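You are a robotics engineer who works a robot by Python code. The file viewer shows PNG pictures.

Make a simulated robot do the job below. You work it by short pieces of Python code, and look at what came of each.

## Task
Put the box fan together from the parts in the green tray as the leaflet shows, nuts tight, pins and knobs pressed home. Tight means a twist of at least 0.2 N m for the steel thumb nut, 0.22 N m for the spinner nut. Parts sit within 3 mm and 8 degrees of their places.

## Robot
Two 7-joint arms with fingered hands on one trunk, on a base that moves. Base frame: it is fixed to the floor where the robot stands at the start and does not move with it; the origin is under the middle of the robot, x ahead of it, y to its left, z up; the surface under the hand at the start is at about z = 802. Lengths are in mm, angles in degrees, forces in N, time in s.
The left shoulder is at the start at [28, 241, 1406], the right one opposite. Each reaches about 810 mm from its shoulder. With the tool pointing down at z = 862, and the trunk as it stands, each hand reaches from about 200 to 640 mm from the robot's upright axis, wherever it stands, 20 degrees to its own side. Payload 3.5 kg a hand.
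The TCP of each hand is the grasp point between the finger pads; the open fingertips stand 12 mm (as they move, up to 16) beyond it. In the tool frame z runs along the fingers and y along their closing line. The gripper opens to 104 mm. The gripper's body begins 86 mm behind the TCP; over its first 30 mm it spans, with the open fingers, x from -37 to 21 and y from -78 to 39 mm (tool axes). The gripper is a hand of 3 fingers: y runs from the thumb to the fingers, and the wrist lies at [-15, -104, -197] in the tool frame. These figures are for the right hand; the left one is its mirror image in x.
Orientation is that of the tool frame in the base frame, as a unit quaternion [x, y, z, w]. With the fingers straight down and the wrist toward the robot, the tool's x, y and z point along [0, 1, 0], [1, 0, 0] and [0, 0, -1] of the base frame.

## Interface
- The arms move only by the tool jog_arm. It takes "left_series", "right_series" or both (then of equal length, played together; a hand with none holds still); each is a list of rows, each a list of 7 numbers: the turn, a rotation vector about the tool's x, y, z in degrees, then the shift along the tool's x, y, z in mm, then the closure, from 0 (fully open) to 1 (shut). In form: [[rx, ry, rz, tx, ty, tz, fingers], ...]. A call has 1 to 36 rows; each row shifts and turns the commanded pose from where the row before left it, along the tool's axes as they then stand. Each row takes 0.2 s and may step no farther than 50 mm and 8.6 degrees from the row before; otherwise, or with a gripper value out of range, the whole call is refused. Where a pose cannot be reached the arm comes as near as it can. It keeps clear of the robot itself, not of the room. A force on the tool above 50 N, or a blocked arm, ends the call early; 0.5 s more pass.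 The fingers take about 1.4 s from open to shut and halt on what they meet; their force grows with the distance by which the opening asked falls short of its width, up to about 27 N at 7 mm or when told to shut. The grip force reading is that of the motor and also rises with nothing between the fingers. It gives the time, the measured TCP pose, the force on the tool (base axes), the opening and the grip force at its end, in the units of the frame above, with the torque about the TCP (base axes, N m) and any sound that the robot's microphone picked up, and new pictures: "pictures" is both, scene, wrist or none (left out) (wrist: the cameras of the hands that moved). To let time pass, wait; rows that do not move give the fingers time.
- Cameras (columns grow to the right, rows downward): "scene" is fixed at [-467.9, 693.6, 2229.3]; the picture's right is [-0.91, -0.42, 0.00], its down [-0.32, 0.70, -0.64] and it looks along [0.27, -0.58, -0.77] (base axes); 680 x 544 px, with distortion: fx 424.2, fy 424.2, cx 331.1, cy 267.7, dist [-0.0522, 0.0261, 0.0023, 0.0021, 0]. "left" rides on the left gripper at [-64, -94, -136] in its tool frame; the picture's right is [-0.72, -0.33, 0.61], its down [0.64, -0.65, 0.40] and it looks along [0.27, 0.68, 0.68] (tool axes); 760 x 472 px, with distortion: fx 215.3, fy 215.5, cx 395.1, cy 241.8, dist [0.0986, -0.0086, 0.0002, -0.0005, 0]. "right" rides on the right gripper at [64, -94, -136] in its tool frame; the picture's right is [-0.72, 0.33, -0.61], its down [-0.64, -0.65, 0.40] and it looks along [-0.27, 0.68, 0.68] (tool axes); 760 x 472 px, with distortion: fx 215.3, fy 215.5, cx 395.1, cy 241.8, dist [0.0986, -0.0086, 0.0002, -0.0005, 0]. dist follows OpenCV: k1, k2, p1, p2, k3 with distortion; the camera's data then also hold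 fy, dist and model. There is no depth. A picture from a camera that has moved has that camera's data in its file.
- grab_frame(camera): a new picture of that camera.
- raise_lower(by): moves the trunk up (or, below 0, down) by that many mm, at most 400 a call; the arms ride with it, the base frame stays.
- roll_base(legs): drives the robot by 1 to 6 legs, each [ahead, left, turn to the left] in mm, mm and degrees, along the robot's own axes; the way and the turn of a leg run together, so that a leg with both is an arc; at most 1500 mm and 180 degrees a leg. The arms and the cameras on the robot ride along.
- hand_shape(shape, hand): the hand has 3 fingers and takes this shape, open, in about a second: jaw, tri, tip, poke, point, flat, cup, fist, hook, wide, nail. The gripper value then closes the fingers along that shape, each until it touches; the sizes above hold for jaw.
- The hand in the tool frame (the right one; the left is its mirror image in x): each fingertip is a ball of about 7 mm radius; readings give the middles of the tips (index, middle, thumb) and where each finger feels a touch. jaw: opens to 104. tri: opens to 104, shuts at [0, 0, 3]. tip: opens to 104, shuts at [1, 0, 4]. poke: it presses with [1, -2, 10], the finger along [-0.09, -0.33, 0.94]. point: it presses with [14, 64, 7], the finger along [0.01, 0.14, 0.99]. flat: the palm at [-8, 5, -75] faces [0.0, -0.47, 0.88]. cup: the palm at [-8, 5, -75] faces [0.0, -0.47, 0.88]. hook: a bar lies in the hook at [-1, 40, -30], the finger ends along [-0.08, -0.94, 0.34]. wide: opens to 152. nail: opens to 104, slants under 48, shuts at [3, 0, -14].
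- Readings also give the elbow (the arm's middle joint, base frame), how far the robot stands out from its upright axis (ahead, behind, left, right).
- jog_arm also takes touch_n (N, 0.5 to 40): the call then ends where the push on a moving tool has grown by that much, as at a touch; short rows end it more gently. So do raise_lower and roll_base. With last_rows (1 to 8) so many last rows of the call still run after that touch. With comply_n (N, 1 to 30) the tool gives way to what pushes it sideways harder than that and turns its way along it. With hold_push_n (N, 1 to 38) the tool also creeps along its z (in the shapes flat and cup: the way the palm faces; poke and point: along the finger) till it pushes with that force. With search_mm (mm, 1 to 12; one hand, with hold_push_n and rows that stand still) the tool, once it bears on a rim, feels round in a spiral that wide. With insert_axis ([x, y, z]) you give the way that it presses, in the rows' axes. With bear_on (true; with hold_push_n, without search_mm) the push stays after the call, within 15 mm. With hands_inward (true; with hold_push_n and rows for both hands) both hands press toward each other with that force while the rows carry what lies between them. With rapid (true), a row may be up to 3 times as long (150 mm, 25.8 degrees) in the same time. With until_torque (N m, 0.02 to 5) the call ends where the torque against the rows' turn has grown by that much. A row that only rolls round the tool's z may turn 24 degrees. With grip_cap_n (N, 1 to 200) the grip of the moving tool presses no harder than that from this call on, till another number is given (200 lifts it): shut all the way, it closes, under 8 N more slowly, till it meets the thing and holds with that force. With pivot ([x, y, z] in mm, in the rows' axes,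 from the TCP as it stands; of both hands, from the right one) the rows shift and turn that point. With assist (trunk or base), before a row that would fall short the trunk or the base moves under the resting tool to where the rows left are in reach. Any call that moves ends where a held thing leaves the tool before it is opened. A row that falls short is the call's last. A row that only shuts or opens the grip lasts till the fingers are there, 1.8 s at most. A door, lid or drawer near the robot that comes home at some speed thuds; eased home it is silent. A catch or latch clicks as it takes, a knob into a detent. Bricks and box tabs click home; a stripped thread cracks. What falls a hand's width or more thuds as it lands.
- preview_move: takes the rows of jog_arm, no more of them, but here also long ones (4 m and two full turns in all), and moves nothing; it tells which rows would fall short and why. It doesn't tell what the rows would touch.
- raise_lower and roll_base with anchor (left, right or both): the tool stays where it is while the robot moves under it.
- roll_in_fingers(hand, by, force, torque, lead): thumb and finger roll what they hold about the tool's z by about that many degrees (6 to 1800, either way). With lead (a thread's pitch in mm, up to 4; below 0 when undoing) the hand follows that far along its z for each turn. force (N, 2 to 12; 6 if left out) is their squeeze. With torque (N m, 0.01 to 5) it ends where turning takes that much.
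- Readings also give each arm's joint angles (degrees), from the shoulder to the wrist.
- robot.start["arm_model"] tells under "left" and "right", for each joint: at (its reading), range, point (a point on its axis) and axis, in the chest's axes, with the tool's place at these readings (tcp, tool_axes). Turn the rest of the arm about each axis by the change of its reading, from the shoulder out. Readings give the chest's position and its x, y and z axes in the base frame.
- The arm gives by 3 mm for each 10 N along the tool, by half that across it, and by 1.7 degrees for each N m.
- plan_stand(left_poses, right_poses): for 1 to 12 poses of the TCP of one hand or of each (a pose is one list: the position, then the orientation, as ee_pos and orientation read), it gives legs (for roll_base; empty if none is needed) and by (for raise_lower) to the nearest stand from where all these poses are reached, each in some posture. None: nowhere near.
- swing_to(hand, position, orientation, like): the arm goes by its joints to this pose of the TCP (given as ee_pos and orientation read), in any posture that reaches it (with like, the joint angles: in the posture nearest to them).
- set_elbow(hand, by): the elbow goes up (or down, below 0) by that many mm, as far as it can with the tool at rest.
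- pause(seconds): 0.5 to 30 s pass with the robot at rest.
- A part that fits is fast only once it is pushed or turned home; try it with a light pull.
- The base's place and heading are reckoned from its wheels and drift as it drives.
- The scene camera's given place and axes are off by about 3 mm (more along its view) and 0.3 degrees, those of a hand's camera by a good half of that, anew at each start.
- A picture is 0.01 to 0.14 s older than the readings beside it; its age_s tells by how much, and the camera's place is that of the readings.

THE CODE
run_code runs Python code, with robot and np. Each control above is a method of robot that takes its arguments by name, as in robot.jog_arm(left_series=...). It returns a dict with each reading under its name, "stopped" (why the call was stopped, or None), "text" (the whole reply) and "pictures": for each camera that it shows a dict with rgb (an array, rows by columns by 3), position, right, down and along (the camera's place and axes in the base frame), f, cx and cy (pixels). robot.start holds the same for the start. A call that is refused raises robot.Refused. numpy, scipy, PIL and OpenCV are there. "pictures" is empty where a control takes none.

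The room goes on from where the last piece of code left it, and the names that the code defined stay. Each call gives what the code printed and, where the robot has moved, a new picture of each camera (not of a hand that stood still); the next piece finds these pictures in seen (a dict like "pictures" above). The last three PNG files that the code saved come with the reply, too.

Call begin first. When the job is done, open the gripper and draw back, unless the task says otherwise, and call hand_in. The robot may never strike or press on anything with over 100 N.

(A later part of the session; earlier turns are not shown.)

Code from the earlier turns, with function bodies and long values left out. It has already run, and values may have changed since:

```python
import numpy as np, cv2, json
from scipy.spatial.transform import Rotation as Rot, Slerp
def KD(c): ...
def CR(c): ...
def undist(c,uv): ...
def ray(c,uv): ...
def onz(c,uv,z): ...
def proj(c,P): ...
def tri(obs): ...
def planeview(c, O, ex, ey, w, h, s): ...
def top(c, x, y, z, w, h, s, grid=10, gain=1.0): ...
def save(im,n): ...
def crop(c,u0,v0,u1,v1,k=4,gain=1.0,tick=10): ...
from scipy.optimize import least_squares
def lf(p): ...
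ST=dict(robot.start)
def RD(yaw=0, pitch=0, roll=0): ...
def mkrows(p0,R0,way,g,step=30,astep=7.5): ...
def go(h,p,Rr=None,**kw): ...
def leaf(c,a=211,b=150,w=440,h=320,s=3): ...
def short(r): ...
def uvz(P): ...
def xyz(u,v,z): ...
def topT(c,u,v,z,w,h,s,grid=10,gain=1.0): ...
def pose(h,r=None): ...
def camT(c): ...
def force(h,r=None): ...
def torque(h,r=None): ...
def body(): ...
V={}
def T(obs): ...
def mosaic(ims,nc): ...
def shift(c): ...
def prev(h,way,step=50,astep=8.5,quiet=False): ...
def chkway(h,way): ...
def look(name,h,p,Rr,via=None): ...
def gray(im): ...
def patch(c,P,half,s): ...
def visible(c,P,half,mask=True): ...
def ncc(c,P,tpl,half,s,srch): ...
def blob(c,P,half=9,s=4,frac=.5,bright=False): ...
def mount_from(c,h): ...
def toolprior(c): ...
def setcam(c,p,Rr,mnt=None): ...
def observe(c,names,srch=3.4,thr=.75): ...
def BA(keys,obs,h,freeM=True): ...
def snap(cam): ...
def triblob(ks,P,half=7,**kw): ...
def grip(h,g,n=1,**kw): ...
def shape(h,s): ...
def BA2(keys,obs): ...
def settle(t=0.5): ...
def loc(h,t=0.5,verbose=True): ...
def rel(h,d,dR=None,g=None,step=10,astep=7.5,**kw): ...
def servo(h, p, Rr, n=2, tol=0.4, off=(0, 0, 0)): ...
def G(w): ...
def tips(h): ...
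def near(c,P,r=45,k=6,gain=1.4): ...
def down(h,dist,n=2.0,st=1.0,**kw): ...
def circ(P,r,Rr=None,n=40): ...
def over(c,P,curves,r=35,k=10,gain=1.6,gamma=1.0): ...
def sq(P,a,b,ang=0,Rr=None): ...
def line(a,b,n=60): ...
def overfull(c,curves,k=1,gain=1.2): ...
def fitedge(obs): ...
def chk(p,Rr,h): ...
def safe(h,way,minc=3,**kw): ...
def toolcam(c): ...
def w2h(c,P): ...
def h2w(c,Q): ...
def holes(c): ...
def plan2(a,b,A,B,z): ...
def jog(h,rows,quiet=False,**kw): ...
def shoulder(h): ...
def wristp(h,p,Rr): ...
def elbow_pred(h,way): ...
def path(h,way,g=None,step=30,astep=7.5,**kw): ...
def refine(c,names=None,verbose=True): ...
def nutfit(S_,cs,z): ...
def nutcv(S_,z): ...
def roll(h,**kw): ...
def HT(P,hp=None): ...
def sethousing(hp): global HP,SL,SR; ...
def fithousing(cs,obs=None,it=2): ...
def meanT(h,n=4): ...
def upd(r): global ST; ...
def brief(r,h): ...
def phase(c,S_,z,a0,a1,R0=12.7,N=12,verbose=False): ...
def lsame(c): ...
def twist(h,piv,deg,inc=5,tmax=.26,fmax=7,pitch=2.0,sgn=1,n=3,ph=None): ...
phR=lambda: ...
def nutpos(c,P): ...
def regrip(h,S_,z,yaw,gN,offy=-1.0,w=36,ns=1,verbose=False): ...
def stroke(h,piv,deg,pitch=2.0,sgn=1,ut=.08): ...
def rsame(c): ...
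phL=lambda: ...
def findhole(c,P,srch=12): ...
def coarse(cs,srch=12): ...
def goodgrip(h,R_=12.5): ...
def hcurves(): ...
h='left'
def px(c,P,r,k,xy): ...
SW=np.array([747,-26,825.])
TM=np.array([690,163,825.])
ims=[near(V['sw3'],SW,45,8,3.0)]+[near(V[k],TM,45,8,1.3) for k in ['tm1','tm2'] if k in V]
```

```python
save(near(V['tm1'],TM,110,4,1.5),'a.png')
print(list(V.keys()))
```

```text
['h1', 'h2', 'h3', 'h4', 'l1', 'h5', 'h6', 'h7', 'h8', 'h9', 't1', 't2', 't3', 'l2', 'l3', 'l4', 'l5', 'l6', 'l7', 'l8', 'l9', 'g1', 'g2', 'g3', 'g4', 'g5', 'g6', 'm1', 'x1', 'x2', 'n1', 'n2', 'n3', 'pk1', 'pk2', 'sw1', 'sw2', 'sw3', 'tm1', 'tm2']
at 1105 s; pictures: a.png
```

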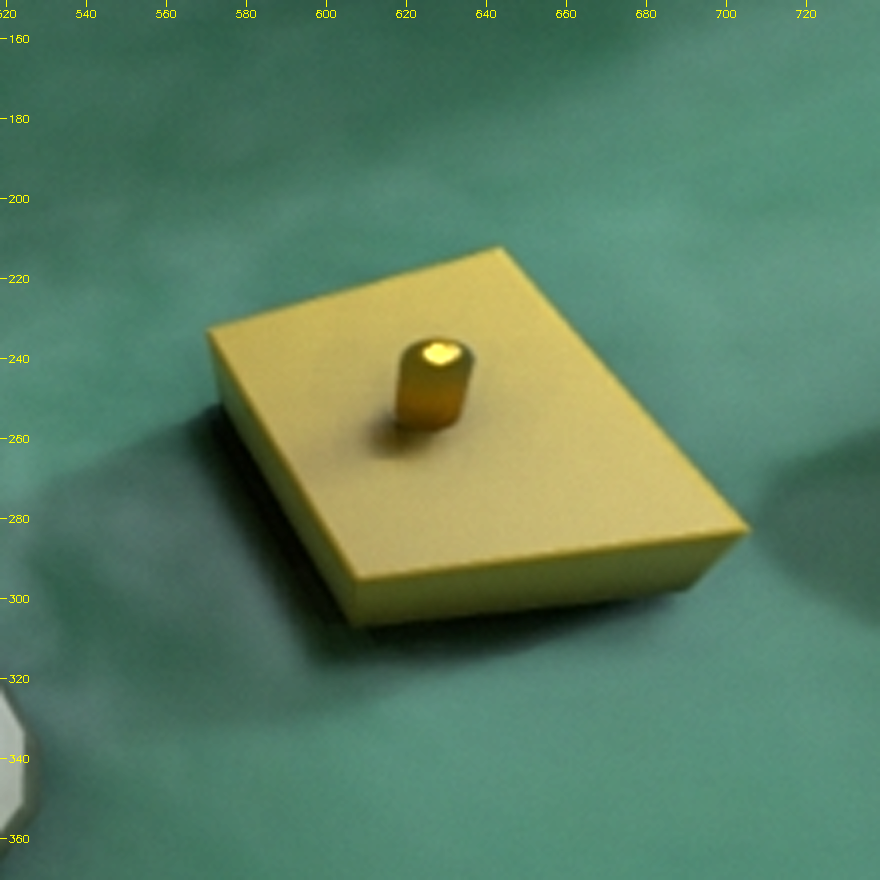

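```python
def boxfit(obs,x0,z0=804.5):
    # obs: (cam, (sa,sb,top), uv)
    def pt(x,k):
        q=Rot.from_euler('z',x[2],degrees=True).apply([k[0]*x[3]/2,k[1]*x[4]/2,0])
        return np.array([x[0]+q[0],x[1]+q[1],x[5] if k[2] else z0])
    s=least_squares(lambda x:np.concatenate([proj(c,pt(x,k))-uv for c,k,uv in obs]),x0)
    print('box u,v,ang,du,dv,top',np.round(s.x,2),'rms %.2f'%np.sqrt(np.mean(s.fun**2)));return s.x
t1,t2=V['tm1'],V['tm2']
p1=lambda x,y:px(t1,TM,110,4,(x,y));p2=lambda x,y:px(t2,TM,45,8,(x,y-724))
ob=[(t1,(1,-1,1),p1(207,330)),(t1,(-1,-1,1),p1(500,246)),(t1,(-1,1,1),p1(751,528)),(t1,(1,1,1),p1(357,580)),(t1,(1,1,0),p1(357,627)),(t1,(-1,1,0),p1(690,590)),
(t2,(1,-1,1),p2(270,812)),(t2,(-1,-1,1),p2(660,875)),(t2,(-1,1,1),p2(435,1297)),(t2,(1,1,1),p2(78,1168)),(t2,(-1,1,0),p2(498,1392)),(t2,(-1,-1,0),p2(697,1008))]
TB=boxfit(ob,[690,163,-17,30,43,830])
print('tip',tri([(t1,p1(438,358)),(t2,p2(291,955))]),'base',tri([(t1,p1(428,415)),(t2,p2(342,1032))]))
s1,s2,s3=V['sw1'],V['sw2'],V['sw3']
q1=lambda x,y:px(s1,SW,45,6,(x,y));q2=lambda x,y:px(s2,SW,45,6,(x-544,y));q3=lambda x,y:px(s3,SW,45,6,(x-1088,y))
ob=[(s1,(1,-1,1),q1(245,106)),(s1,(-1,-1,1),q1(449,210)),(s1,(-1,1,1),q1(274,407)),(s1,(1,1,1),q1(92,286)),(s1,(-1,1,0),q1(338,468)),(s1,(-1,-1,0),q1(494,288)),
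(s2,(1,-1,1),q2(697,158)),(s2,(-1,-1,1),q2(932,136)),(s2,(-1,1,1),q2(921,374)),(s2,(1,1,1),q2(677,365)),(s2,(-1,1,0),q2(980,443)),(s2,(1,1,0),q2(751,430)),
(s3,(1,-1,1),q3(1180,217)),(s3,(-1,-1,1),q3(1379,106)),(s3,(-1,1,1),q3(1517,293)),(s3,(1,1,1),q3(1286,401)),(s3,(-1,1,0),q3(1568,374)),(s3,(1,1,0),q3(1351,468))]
SB=boxfit(ob,[747,-26,5,30,30,830])
print('tip',tri([(s1,q1(211,198)),(s2,q2(750,199)),(s3,q3(1284,197))]),'base',tri([(s1,q1(255,246)),(s2,q2(797,251)),(s3,q3(1331,247))]))
```

```text
box u,v,ang,du,dv,top [690.48 160.61 -17.29  32.05  42.17 832.87] rms 0.31
tip (array([690.63, 160.86, 850.81]), [0.9, 0.6]) base (array([690.76, 160.8 , 832.85]), [0.4, 0.3])
box u,v,ang,du,dv,top [748.06 -26.67   4.63  28.93  31.73 832.25] rms 0.56
tip (array([748.66, -26.84, 849.2 ]), [0.6, 0.4, 1.1]) base (array([748.05, -26.81, 833.14]), [0.2, 0.6, 0.8])
at 1105 s; pictures: none, as the robot has not moved
```

```python
for cc in (s1,s2,s3):
    Q={k:onz(cc,uv,832.8) for c_,k,uv in ob if c_ is cc and k[2]}
    d=lambda a,b:np.linalg.norm(Q[a]-Q[b])
    print('du %.1f %.1f  dv %.1f %.1f'%(d((1,1,1),(-1,1,1)),d((1,-1,1),(-1,-1,1)),d((1,1,1),(1,-1,1)),d((-1,1,1),(-1,-1,1))),np.mean(list(Q.values()),0))
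save(mosaic([top(refine(s3),740,-225,871,150,70,8,10,1.8),top(refine(s2),740,-225,871,150,70,8,10,1.8)],1),'a.png')
save(mosaic([top(k,748,-26.7,832.8,60,60,9,10,2.5) for k in (s1,s2,s3)],3),'b.png')
```

```text
du 28.7 28.7  dv 32.1 31.1 [747.61 -26.49 832.8 ]
du 28.8 29.2  dv 31.3 31.8 [747.57 -26.01 832.8 ]
du 28.3 28.8  dv 31.7 31.8 [748.48 -27.   832.8 ]
  refine n=3 med 0.53 corr [-0.68  0.08 -0.16  0.1   0.04 -0.02] tool [821.09 -10.7  866.56]
  refine n=1 med 0.11 corr [ 0.19 -0.06  0.21 -0.01 -0.03 -0.02] tool [800.03  20.23 866.14]
at 1105 s; pictures: a.png, b.png
```

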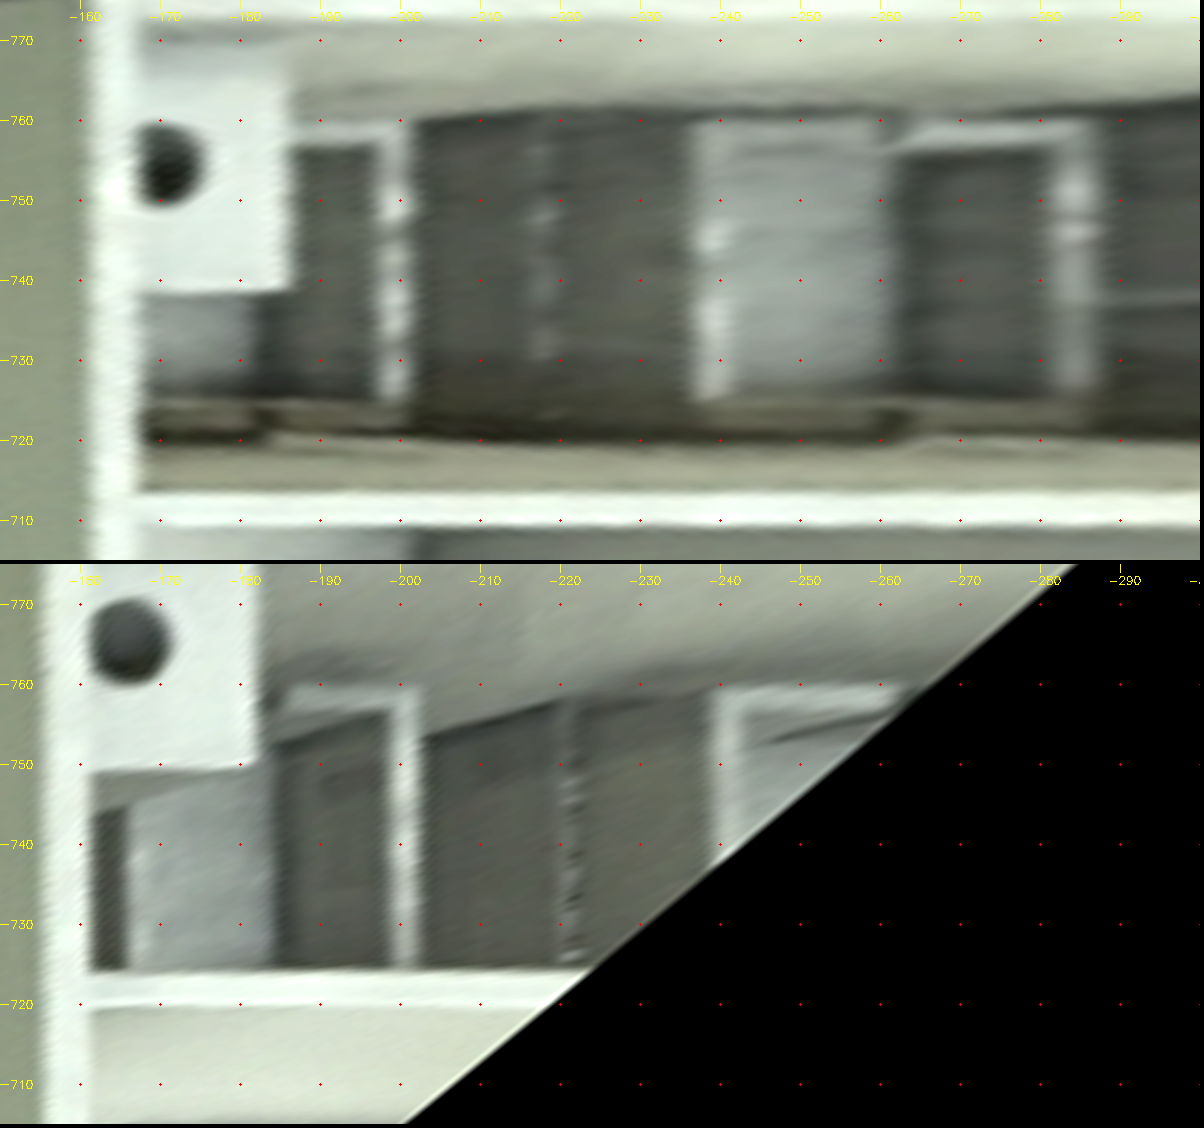

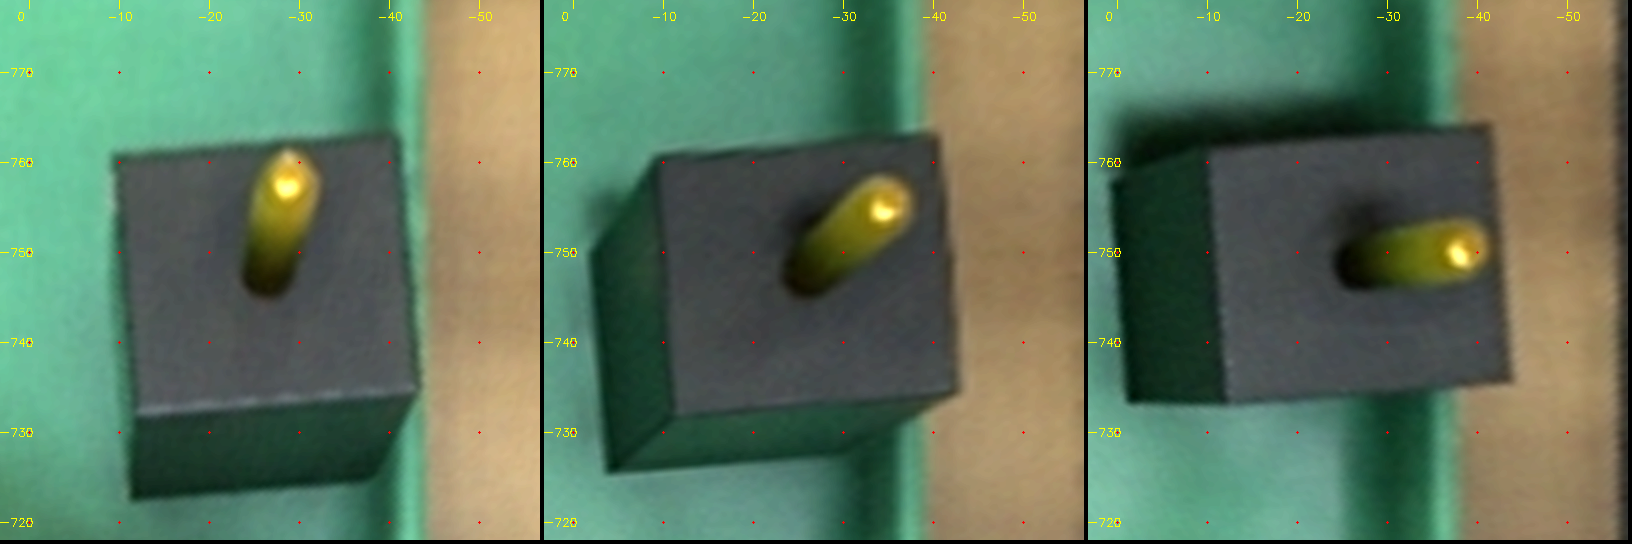

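```python
safe(h,[((750,100,880),RD(-55)),((748,-20,880),RD(-70))])
for g in (G(5),G(2),1.0):
    grip(h,g,2,grip_cap_n=12);tips(h)
grip(h,G(16),2);tips(h)
print(prev(h,[((748,-26.7,846),RD(-75)),((700,-26.7,935),RD(-75)),((700,-184,935),RD(10)),((740,-184,935),RD(10)),((740,-184,903),RD(10))]))
```

```text
Traceback (most recent call last):
  File "code120", line 1, in <module>
    safe(h,[((750,100,880),RD(-55)),((748,-20,880),RD(-70))])
    ~~~~^^^^^^^^^^^^^^^^^^^^^^^^^^^^^^^^^^^^^^^^^^^^^^^^^^^^^
  File "code50", line 13, in safe
    if m<minc: raise Exception('clearance %.0f'%m)
               ^^^^^^^^^^^^^^^^^^^^^^^^^^^^^^^^^^^
Exception: clearance -4
at 1105 s; pictures: none, as the robot has not moved
```

```python
safe(h,[((750,100,869),RD(-55)),((748,-20,869),RD(-70))])
for g in (G(5),G(2),1.0):
    grip(h,g,2,grip_cap_n=12);tips(h)
grip(h,G(16),2);tips(h)
way=[((748,-26.7,846),RD(-75)),((720,-10,869),RD(-60)),((700,-10,880),RD(-20)),((700,-10,965),RD(0)),((690,-184,965),RD(10)),((740,-184,945),RD(10)),((740,-184,903),RD(10))]
print(prev(h,way),chkway(h,way))
```

```text
t1111.9 left p [748.9 -20.2 868.3] yaw -69.7 z [-0.002, 0.001, -1.0] F [-0.5  1.1 -0.6] T [ 0.05  0.01 -0.03] w 10.7 gf 0.0 el [494. 223. 990.]  
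t1112.8 left p [748.9 -20.  868.3] yaw -69.6 z [-0.002, 0.001, -1.0] F [0.3 0.1 0.1] T [ 0.   -0.01 -0.01] w 6.7 gf 0.1 el [494. 223. 990.]  
  tips [[-8.1, 8.8, 3.8], [9.6, 10.3, 2.9], [-0.6, -10.1, 2.7]]
t1113.8 left p [749.  -19.9 868.3] yaw -69.6 z [-0.002, 0.001, -1.0] F [-0.1 -0.   0.2] T [-0.01  0.01  0.01] w 0.1 gf 11.8 el [494. 223. 990.]  
  tips [[-7.7, 4.0, 3.2], [9.3, 2.6, 3.1], [0.0, -4.0, 1.9]]
t1114.4 left p [748.9 -20.1 868.3] yaw -69.6 z [-0.002, 0.001, -1.0] F [-0.   0.1  0.1] T [0. 0. 0.] w 0.1 gf 12.0 el [494. 223. 990.]  
  tips [[-9.0, 4.2, 4.2], [9.3, 2.6, 3.1], [-0.8, -2.5, 2.0]]
t1115.6 left p [749.  -19.9 868.3] yaw -69.6 z [-0.002, 0.001, -1.0] F [-0.2 -0.2 -0. ] T [ 0.04  0.01 -0.01] w 16.5 gf 0.0 el [494. 223. 990.]  
  tips [[-8.0, 14.5, 4.2], [8.7, 14.6, 4.5], [-1.6, -14.7, 3.9]]
True 8.628220951610729
at 1116 s; pictures: scene, left
```

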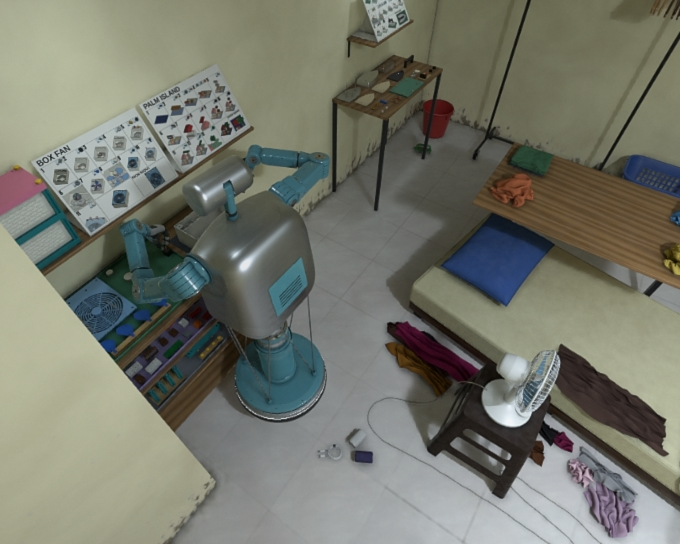

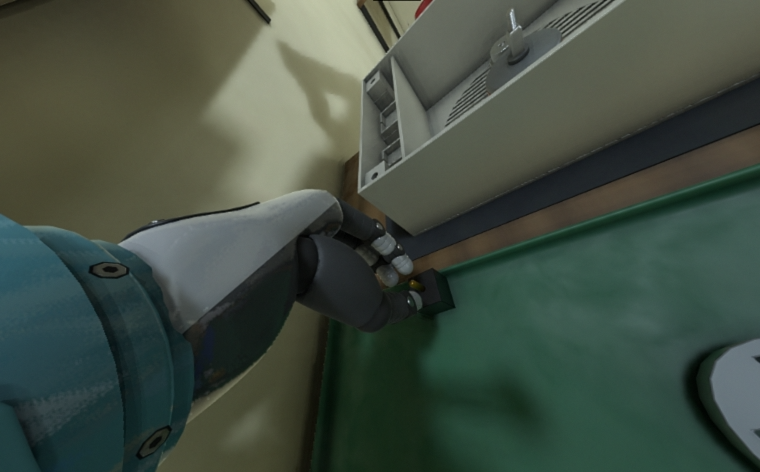

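```python
def boxc(x,z0=None,hh=28.3):
    top_=sq([x[0],x[1],x[5]],x[3]/2,x[4]/2,x[2]);bot=sq([x[0],x[1],x[5]-hh],x[3]/2,x[4]/2,x[2])
    return [top_,bot,circ([x[0],x[1],x[5]],3),circ([x[0],x[1],x[5]+15],3)]
SB=np.array([748.0,-26.6,4.6,28.7,31.7,832.8])
Rr=RD(-75);off=np.array([0.3,2.0,0])
p=np.array([SB[0],SB[1],866])-Rr.apply(off)
safe(h,[(p,Rr)]);down(h,19.3,2,2)
c=loc(h)
save(over(c,[SB[0],SB[1],835],boxc(SB),40,11,2.0),'a.png')
```

```text
t1116.3 left p [745.9 -26.2 865.1] yaw -75.3 z [0.002, 0.002, -1.0] F [ 0.3 -0.2 -0.1] T [-0.03  0.01 -0.03] w 16.5 gf 0.1 el [500. 213. 996.]  
t1118.7 left p [745.9 -25.6 846.3] yaw -75.1 z [-0.001, 0.004, -1.0] F [ 0.2  0.5 -0.3] T [-0.02  0.01 -0.04] w 16.5 gf 0.1 el [494. 213. 994.]  
  refine n=2 med 0.25 corr [ 1.05  0.53 -0.74  0.06 -0.01 -0.09] tool [746.76 -24.84 846.12]
at 1119 s; pictures: scene, left, a.png
```

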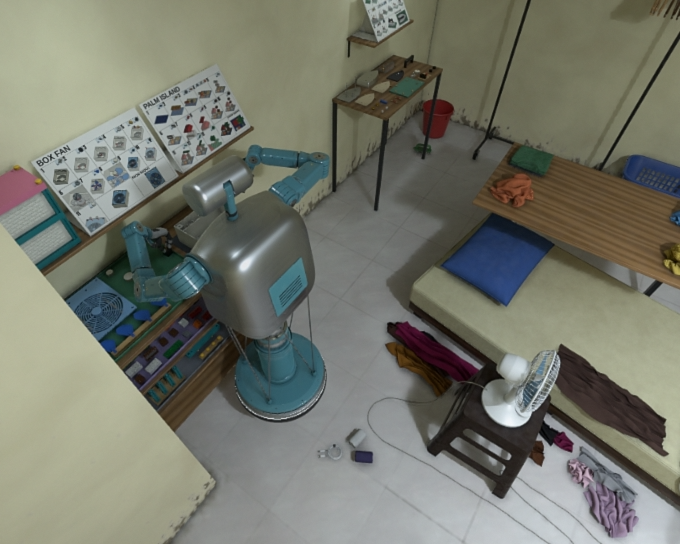

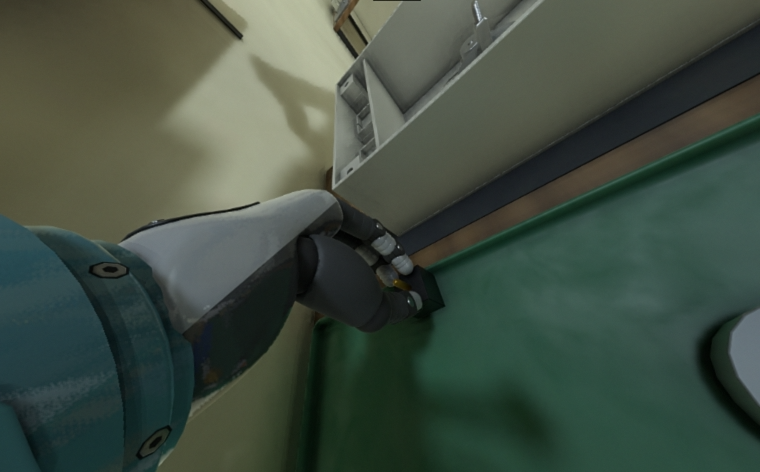

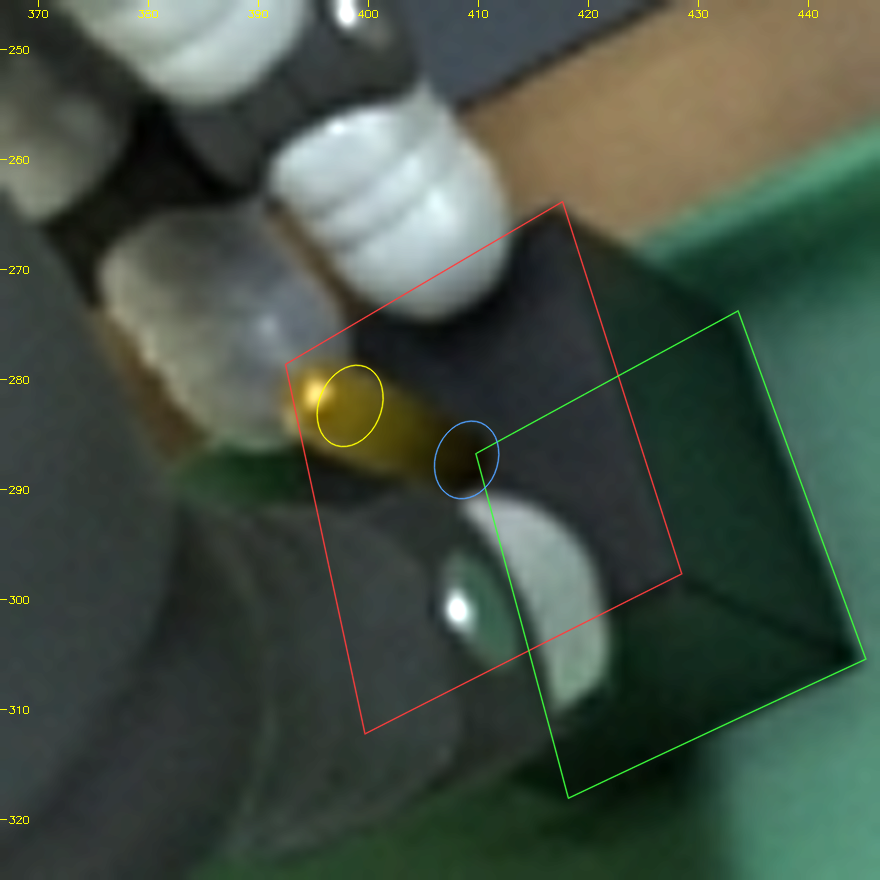

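```python
rel(h,[0.9,0,0],quiet=True)
grip(h,1.0,3,grip_cap_n=6);tips(h)
grip(h,1.0,2,grip_cap_n=14);tips(h)
c=loc(h)
rel(h,[0,2,20],step=5)
c2=loc(h)
SB2=SB+np.r_[c2['tool'][0][:2]-c['tool'][0][:2],0,0,0,c2['tool'][0][2]-c['tool'][0][2]]
save(mosaic([over(c,[SB[0],SB[1],830],boxc(SB),35,11,2.0),over(c2,[SB2[0],SB2[1],850],boxc(SB2),35,11,2.0)],2),'a.png')
```

```text
t1121.4 left p [748.  -25.  845.8] yaw -75.1 z [-0.001, 0.004, -1.0] F [-0.   0.7  0.4] T [ 0.01  0.   -0.01] w 0.2 gf 4.3 el [494. 210. 992.] touch [[-3.5, 4.1, 3.4], [3.5, 3.5, 1.4], [-1.1, -2.5, 6.3]] 
  tips [[-8.2, 6.4, 3.8], [9.4, 2.4, 2.8], [-0.2, -5.8, 3.2]]
t1122.3 left p [746.8 -25.4 847.4] yaw -75.1 z [0.001, 0.004, -1.0] F [-1.   3.3  2.6] T [0.05 0.03 0.01] w 0.2 gf 13.9 el [497. 214. 991.] touch [[-3.0, 4.1, -0.4], None, [0.1, -1.1, 6.4]] 
  tips [[-7.4, 2.5, 1.5], [10.0, -0.9, 0.4], [0.1, -1.5, 2.5]]
  refine n=2 med 0.24 corr [ 0.78  0.48 -0.65  0.04 -0.01 -0.09] tool [747.72 -24.35 847.25]
t1124.2 left p [747.7 -23.3 867.2] yaw -75.1 z [0.002, 0.002, -1.0] F [ 0.2 -0.2 -0.3] T [ 0.   -0.01  0.  ] w 0.2 gf 6.2 el [501. 218. 998.]  
  refine n=3 med 0.22 corr [ 0.24  0.06  0.09  0.03  0.04 -0.05] tool [747.64 -22.97 866.61]
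at 1125 s; pictures: scene, left, a.png
```

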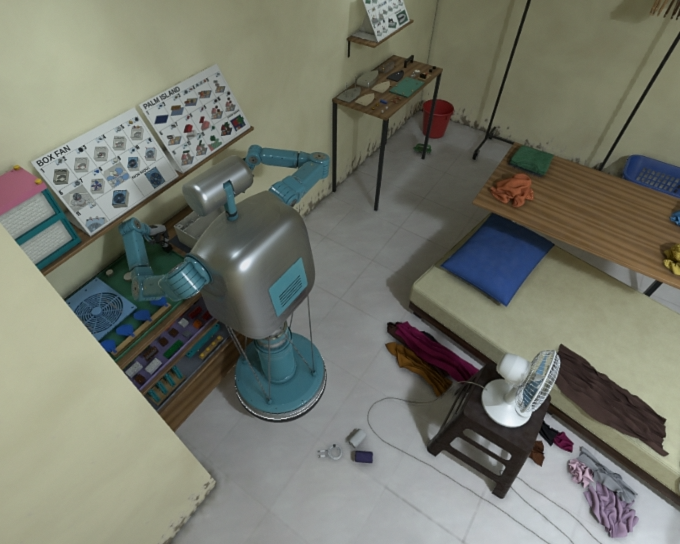

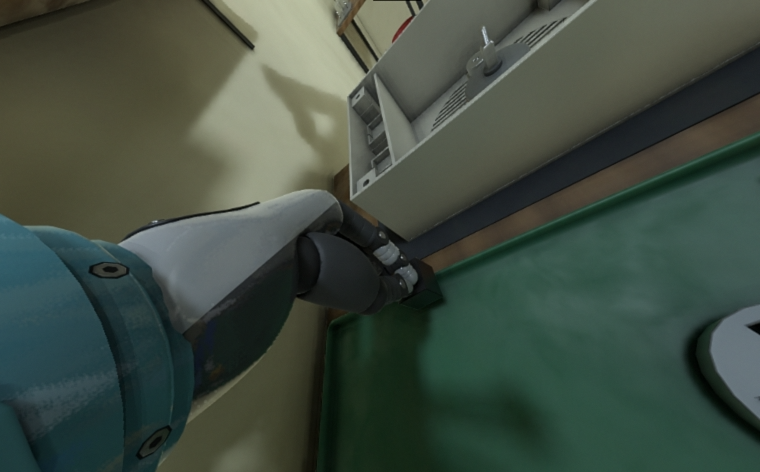

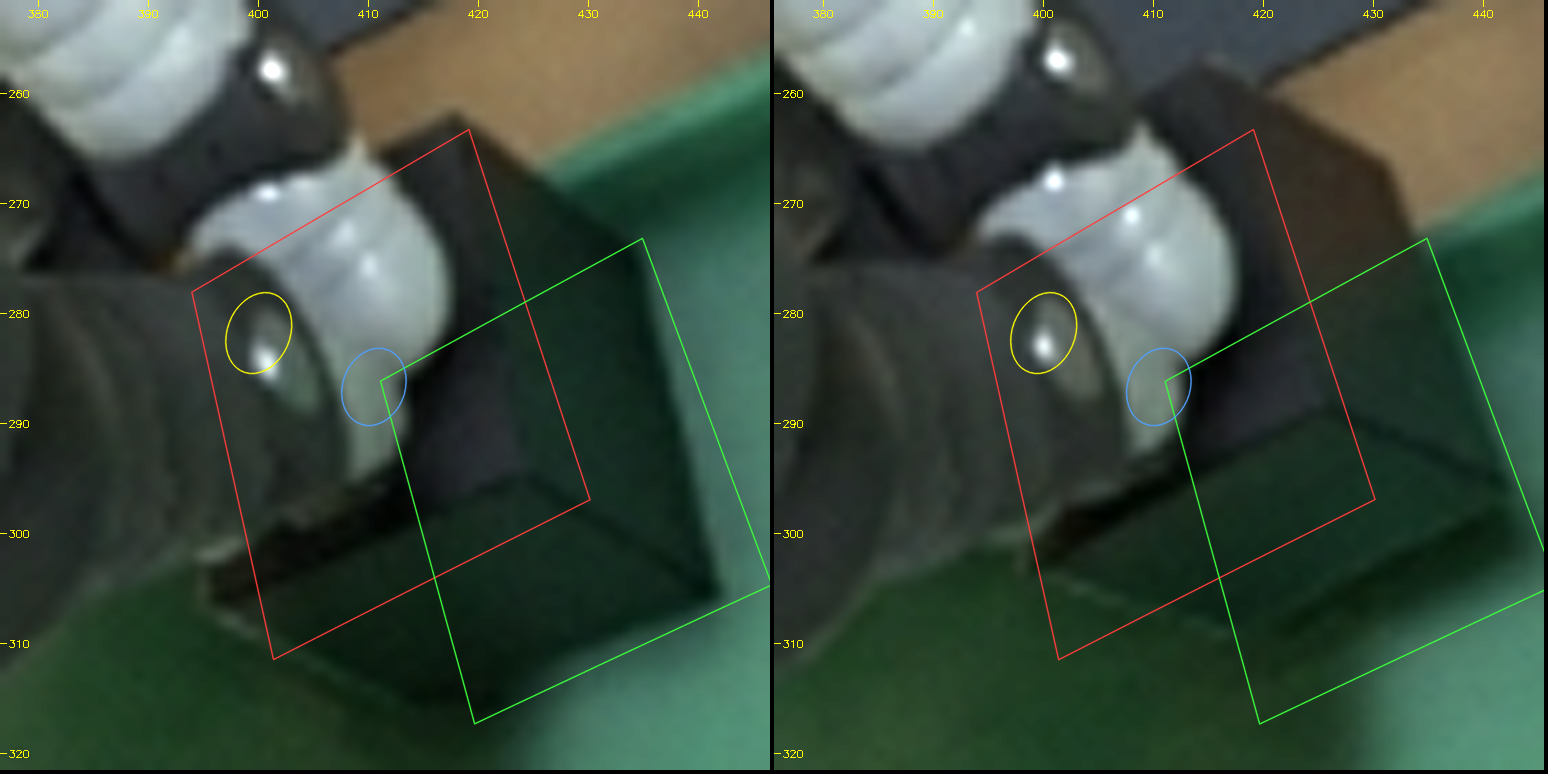

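```python
print(ST['text'][:1500])
tips(h)
q=lambda x,y:px(c2,[SB2[0],SB2[1],850],35,11,(x-774,y))
ob=[(c2,(-1,-1,1),q(1205,60)),(c2,(-1,1,1),q(1322,410)),(c2,(1,1,1),q(1030,565)),(c2,(-1,-1,0),q(1390,165)),(c2,(-1,1,0),q(1505,495)),(c2,(1,1,0),q(1235,640))]
def posefit(obs,dims,x0):
    def pt(x,k):
        return x[:3]+Rot.from_rotvec(np.radians(x[3:])).apply([k[0]*dims[0]/2,k[1]*dims[1]/2,0 if k[2] else -dims[2]])
    s=least_squares(lambda x:np.concatenate([proj(c,pt(x,k))-uv for c,k,uv in obs]),x0)
    print('top centre',np.round(s.x[:3],1),'rotvec',np.round(s.x[3:],1),'rms %.2f'%np.sqrt(np.mean(s.fun**2)));return s.x
x=posefit(ob,(28.7,31.7,28.3),np.array([748,-27,850,0,0,5.]))
```

```text
time_s: 1124.7
left_ee_pos: [730.9, -159.1, 866.9]
left_orientation: [0.999, 0.038, 0.0, -0.002]
left_contact_force: [0.3, 0.5, -0.4]
left_mean force: [0.33, 0.11, 0.07]
left_wrist_torque: [0.05, 0.01, 0.0]
left_grip_width: 0.2
left_grip_force: 6.4
left_shape: tri
left_fingertips: [[-8.1, 3.4, 2.7], [9.5, 0.3, 3.9], [-0.3, -1.0, 1.2]]
left_joint angles: [56.3, 9.7, -37.0, 73.6, 58.5, -80.2, -40.0]
left_elbow: [532.3, 122.8, 995.8]
right_ee_pos: [563.6, -530.3, 949.8]
right_orientation: [0.613, 0.79, -0.002, 0.0]
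right_contact_force: [-0.8, 0.2, -0.3]
right_mean force: [0.01, 0.25, -0.03]
right_wrist_torque: [0.03, -0.01, 0.01]
right_grip_width: 31.1
right_grip_force: 0.1
right_shape: tri
right_fingertips: [[9.2, 23.6, 4.0], [-10.1, 22.9, 3.8], [-0.5, -24.3, 3.0]]
right_joint angles: [26.4, 78.9, -18.0, 117.5, 76.6, -58.6, 6.6]
right_elbow: [195.5, -639.3, 1126.4]
trunk travel left (down, up): [-280.0, 474.0]
robot x, y, heading: [175.2, -91.3, -10.5]
stands out: [605.0, 240.0, 348.0, 605.0]
chest position: [227.0, -100.6, 1186.3]
chest axes: [[0.9731, -0.1796, -0.1445], [0.1815, 0.9834, 0.0], [0.1421, -0.0262, 0.9895]]
stops so far: 1
  tips [[-8.1, 3.4, 2.7], [9.5, 0.3, 3.9], [-0.3, -1.0, 1.2]]
top centre [751.  -33.6 850.5] rotvec [0.  2.  4.8] rms 0.30
at 1125 s; pictures: none, as the robot has not moved
```

```python
rel(h,[0,20,0],step=2.5)
c3=loc(h)
save(mosaic([near(c2,[748,-30,850],35,11,2.0),near(c3,[748,-10,850],35,11,2.0)],2),'a.png')
```

```text
t1126.8 left p [747.2  -4.  865.5] yaw -75.1 z [-0.001, 0.004, -1.0] F [0.3 0.4 0.3] T [ 0.    0.03 -0.04] w 0.2 gf 6.7 el [493. 229. 996.]  
  refine n=2 med 0.15 corr [ 0.36  0.02  0.16 -0.03 -0.01 -0.09] tool [747.46  -3.65 865.89]
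at 1127 s; pictures: scene, left, a.png
```

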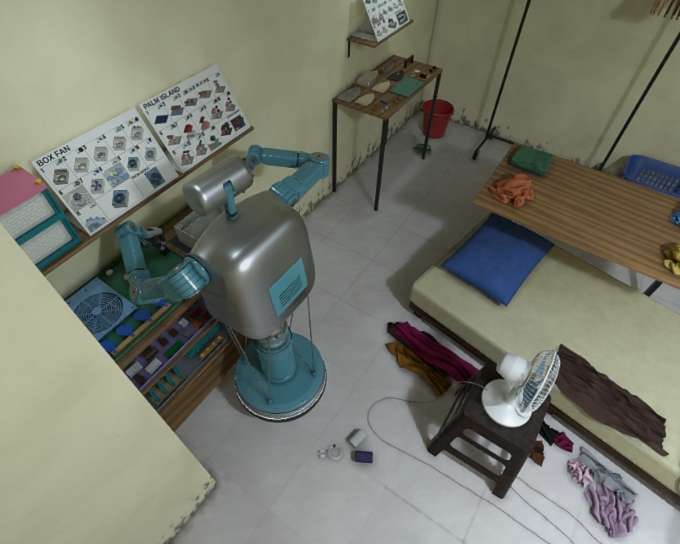

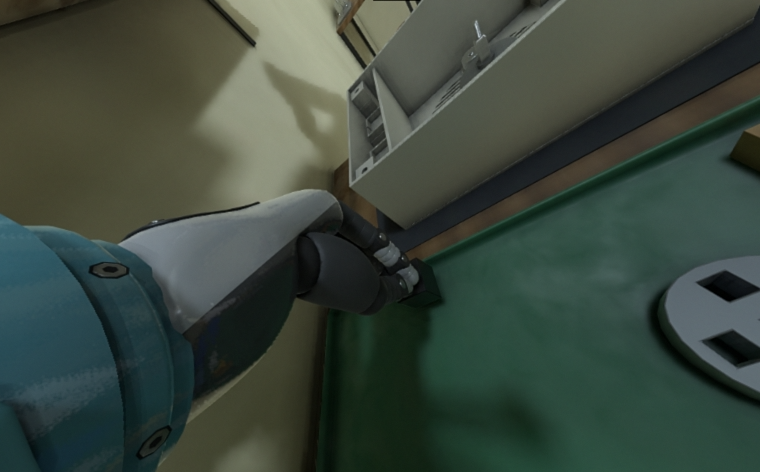

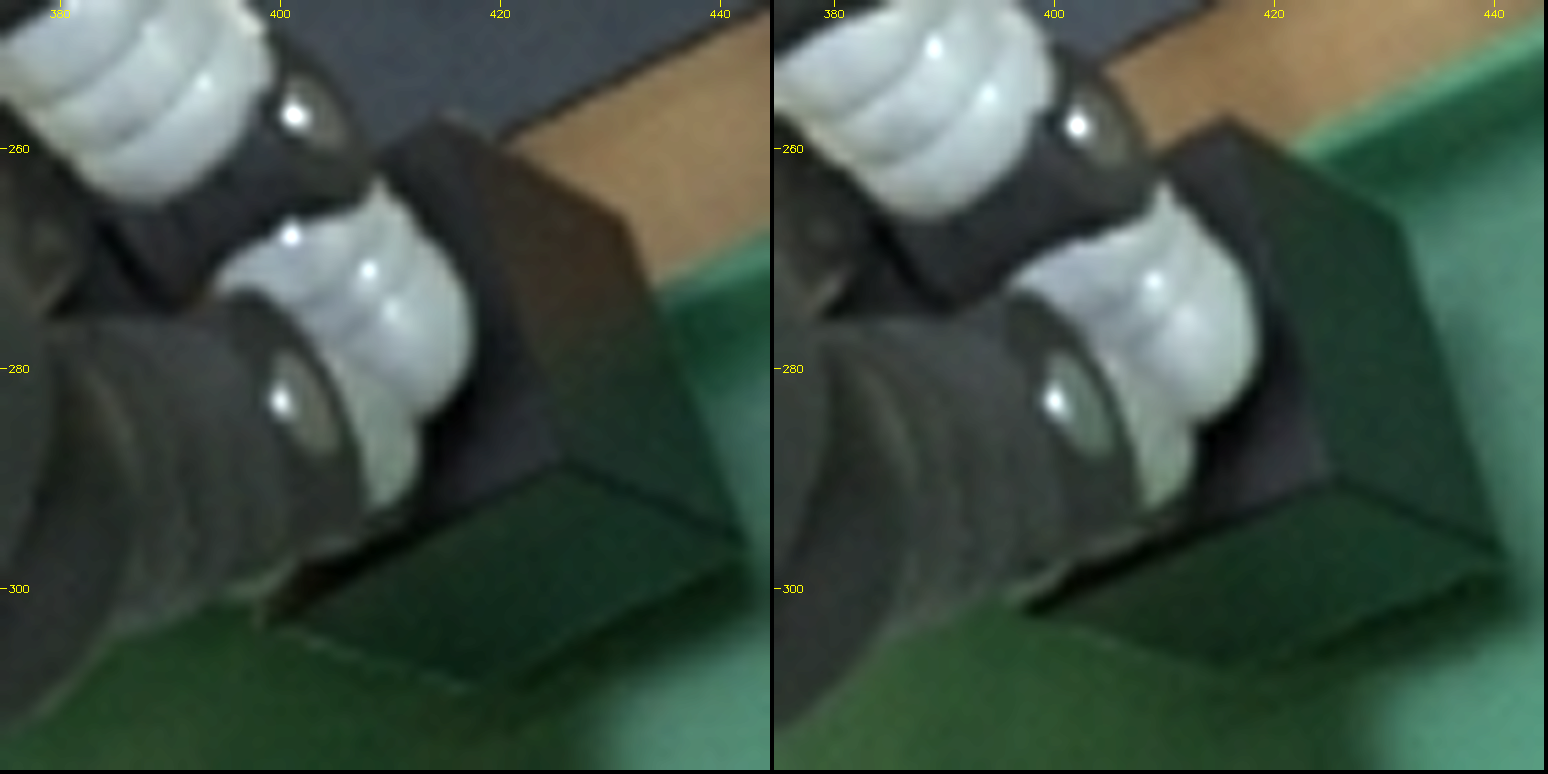

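```python
down(h,22,1.5,1.5)
grip(h,G(24),3);tips(h)
rel(h,[0,0,868-pose(h)[0][2]],step=8)
c=loc(h)
save(near(c,[748,-10,830],45,9,2.0),'a.png')
```

```text
t1131.1 left p [747.6  -4.3 845.7] yaw -75.1 z [-0.001, 0.004, -1.0] F [ 0.3 -0.4  0.8] T [-0.02 -0.04  0.01] w 0.2 gf 7.6 el [492. 227. 991.] touch [None, [1.9, 12.0, -5.3], None] STOP:stopped in row 15 (left hand): the force on the tool changed by as much as was asked; the commanded pose now l
t1132.8 left p [747.4  -4.8 846.6] yaw -75.1 z [0.002, 0.0, -1.0] F [-0.2  0.4  1. ] T [-0.05  0.    0.02] w 25.0 gf 0.0 el [492. 227. 991.] touch [[-7.5, 22.8, 6.1], [7.2, 22.4, 6.5], None] 
  tips [[-9.2, 20.6, 4.2], [8.6, 22.0, 3.9], [0.5, -19.2, 3.4]]
t1133.9 left p [746.9  -4.5 866. ] yaw -75.1 z [-0.001, 0.004, -1.0] F [ 0.4 -0.1  0. ] T [ 0.01  0.01 -0.01] w 24.7 gf 0.0 el [495. 231. 999.] touch [[-2.6, 20.9, 2.1], [3.0, 20.4, 2.8], None] 
  refine n=2 med 0.17 corr [ 0.49  0.13  0.02 -0.02 -0.01 -0.09] tool [747.42  -3.81 865.75]
at 1135 s; pictures: scene, left, a.png
```

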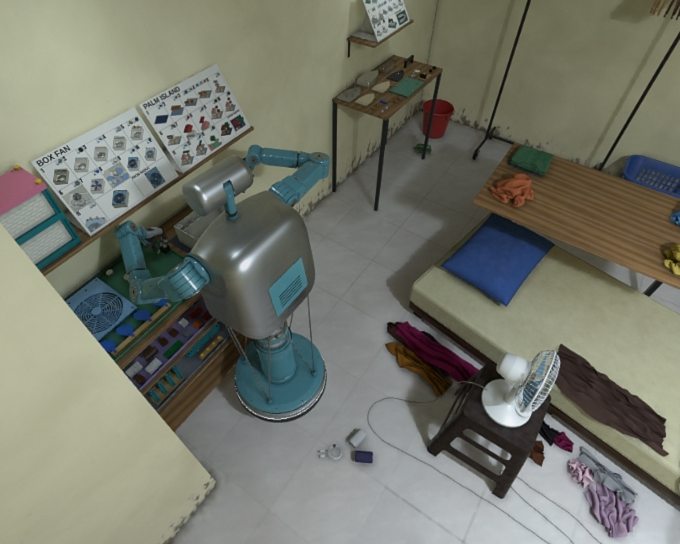

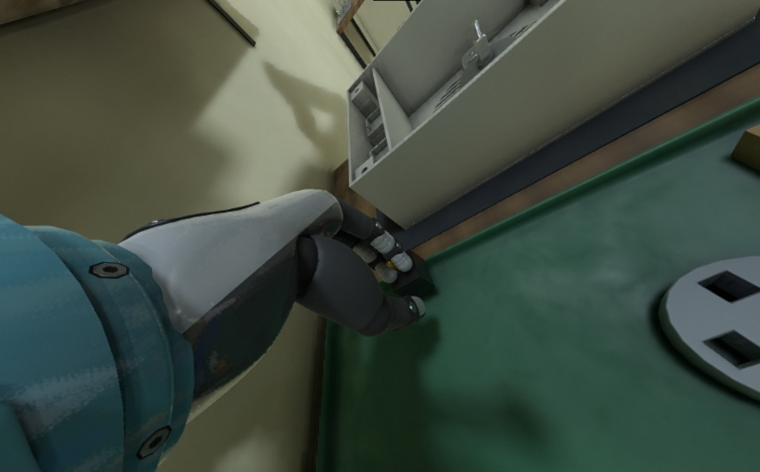

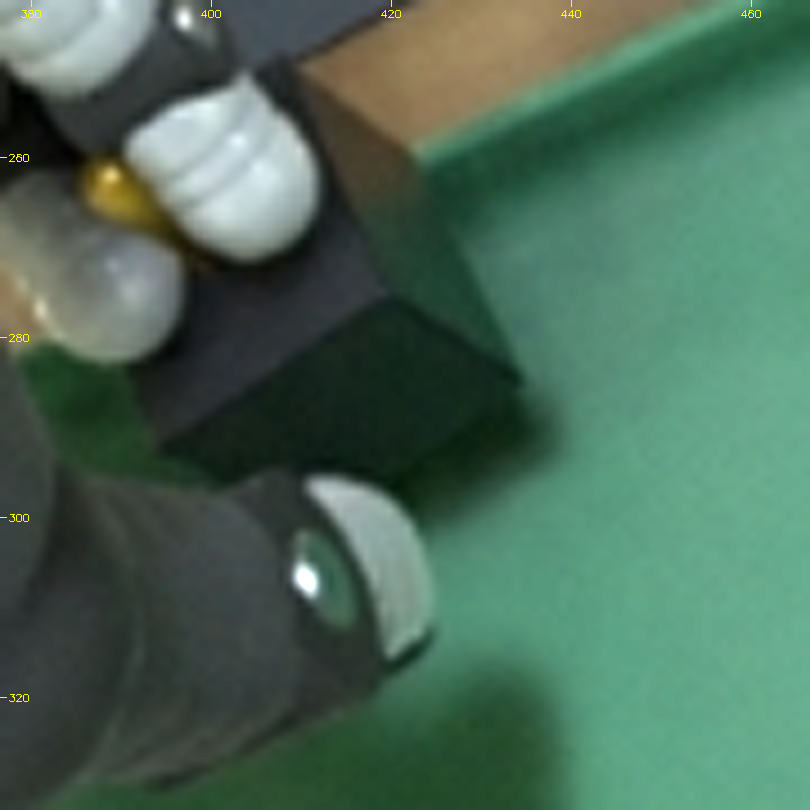

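```python
rel(h,[-5,30,0],step=4)
down(h,22,1.5,1.5)
p0,R0=pose(h)
rows=[[0,0,0,0,-2.5,0,G(24+5*(i+1))] for i in range(9)]
jog(h,rows);tips(h)
```

```text
t1136.8 left p [741.3  26.3 866.9] yaw -75.1 z [-0.001, 0.004, -1.0] F [-0.1  0.7  0.3] T [ 0.01 -0.02 -0.01] w 22.7 gf 0.1 el [491. 249. 994.] touch [[-3.2, 21.3, 2.2], [3.7, 21.7, 1.4], None] 
t1140.6 left p [742.   26.1 846.1] yaw -75.1 z [0.002, 0.002, -1.0] F [-0.3 -0.1  2.3] T [-0.03 -0.03  0.03] w 23.2 gf 0.0 el [481. 249. 986.] touch [[-5.5, 21.4, 5.0], [7.4, 20.0, 6.4], None] STOP:stopped in row 15 (left hand): the force on the tool changed by as much as was asked; the commanded pose now l
t1142.7 left p [737.1  48.4 846. ] yaw -75.1 z [0.002, 0.002, -1.0] F [ 0.7 -0.9  0.1] T [0.   0.   0.01] w 70.3 gf 0.1 el [474. 265. 984.]  
  tips [[-8.4, 42.4, 3.7], [8.8, 41.7, 3.4], [-0.3, -41.8, 3.2]]
at 1143 s; pictures: scene, left
```

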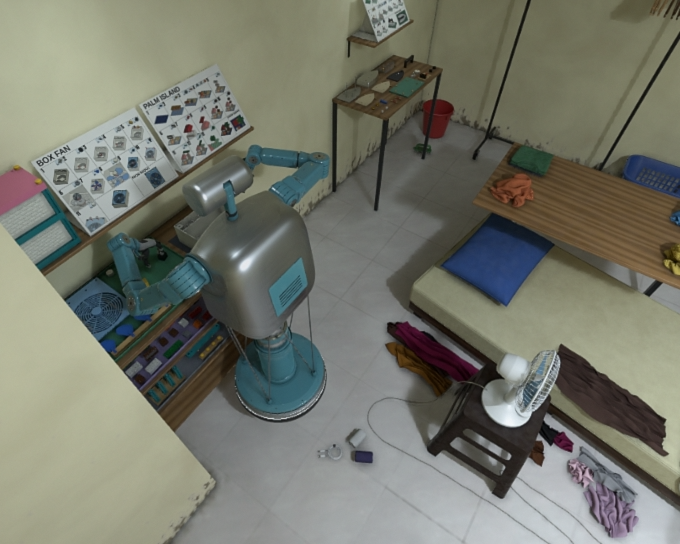

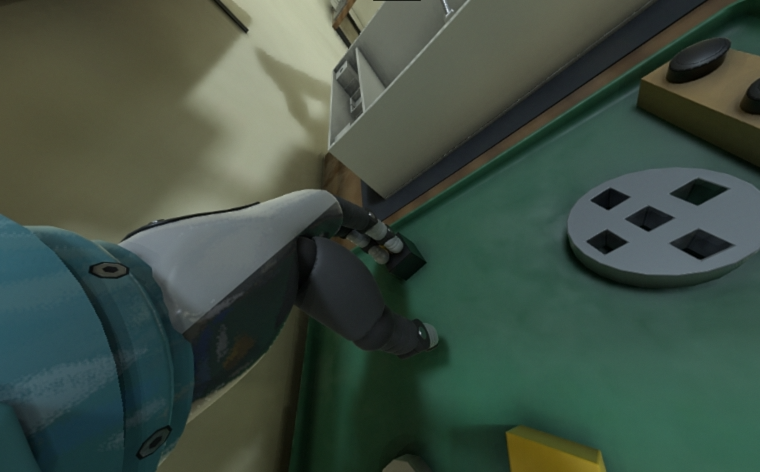

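```python
c=loc(h)
rel(h,[0,0,6],step=2)
c2=loc(h)
save(mosaic([near(c,[748,0,830],40,9,2.0),near(c2,[748,0,830],40,9,2.0)],2),'a.png')
```

```text
refine n=2 med 0.27 corr [-0.43 -1.19  0.11  0.15 -0.04 -0.22] tool [736.09  46.99 845.96]
t1144.1 left p [736.3  48.4 851.6] yaw -75.1 z [-0.001, 0.004, -1.0] F [ 0.  -0.6 -1.6] T [-0.    0.02 -0.01] w 70.4 gf 0.0 el [478. 269. 987.]  
  refine n=2 med 0.25 corr [-0.09 -1.24  0.04  0.11 -0.03 -0.31] tool [736.21  47.2  852.06]
at 1145 s; pictures: scene, left, a.png
```

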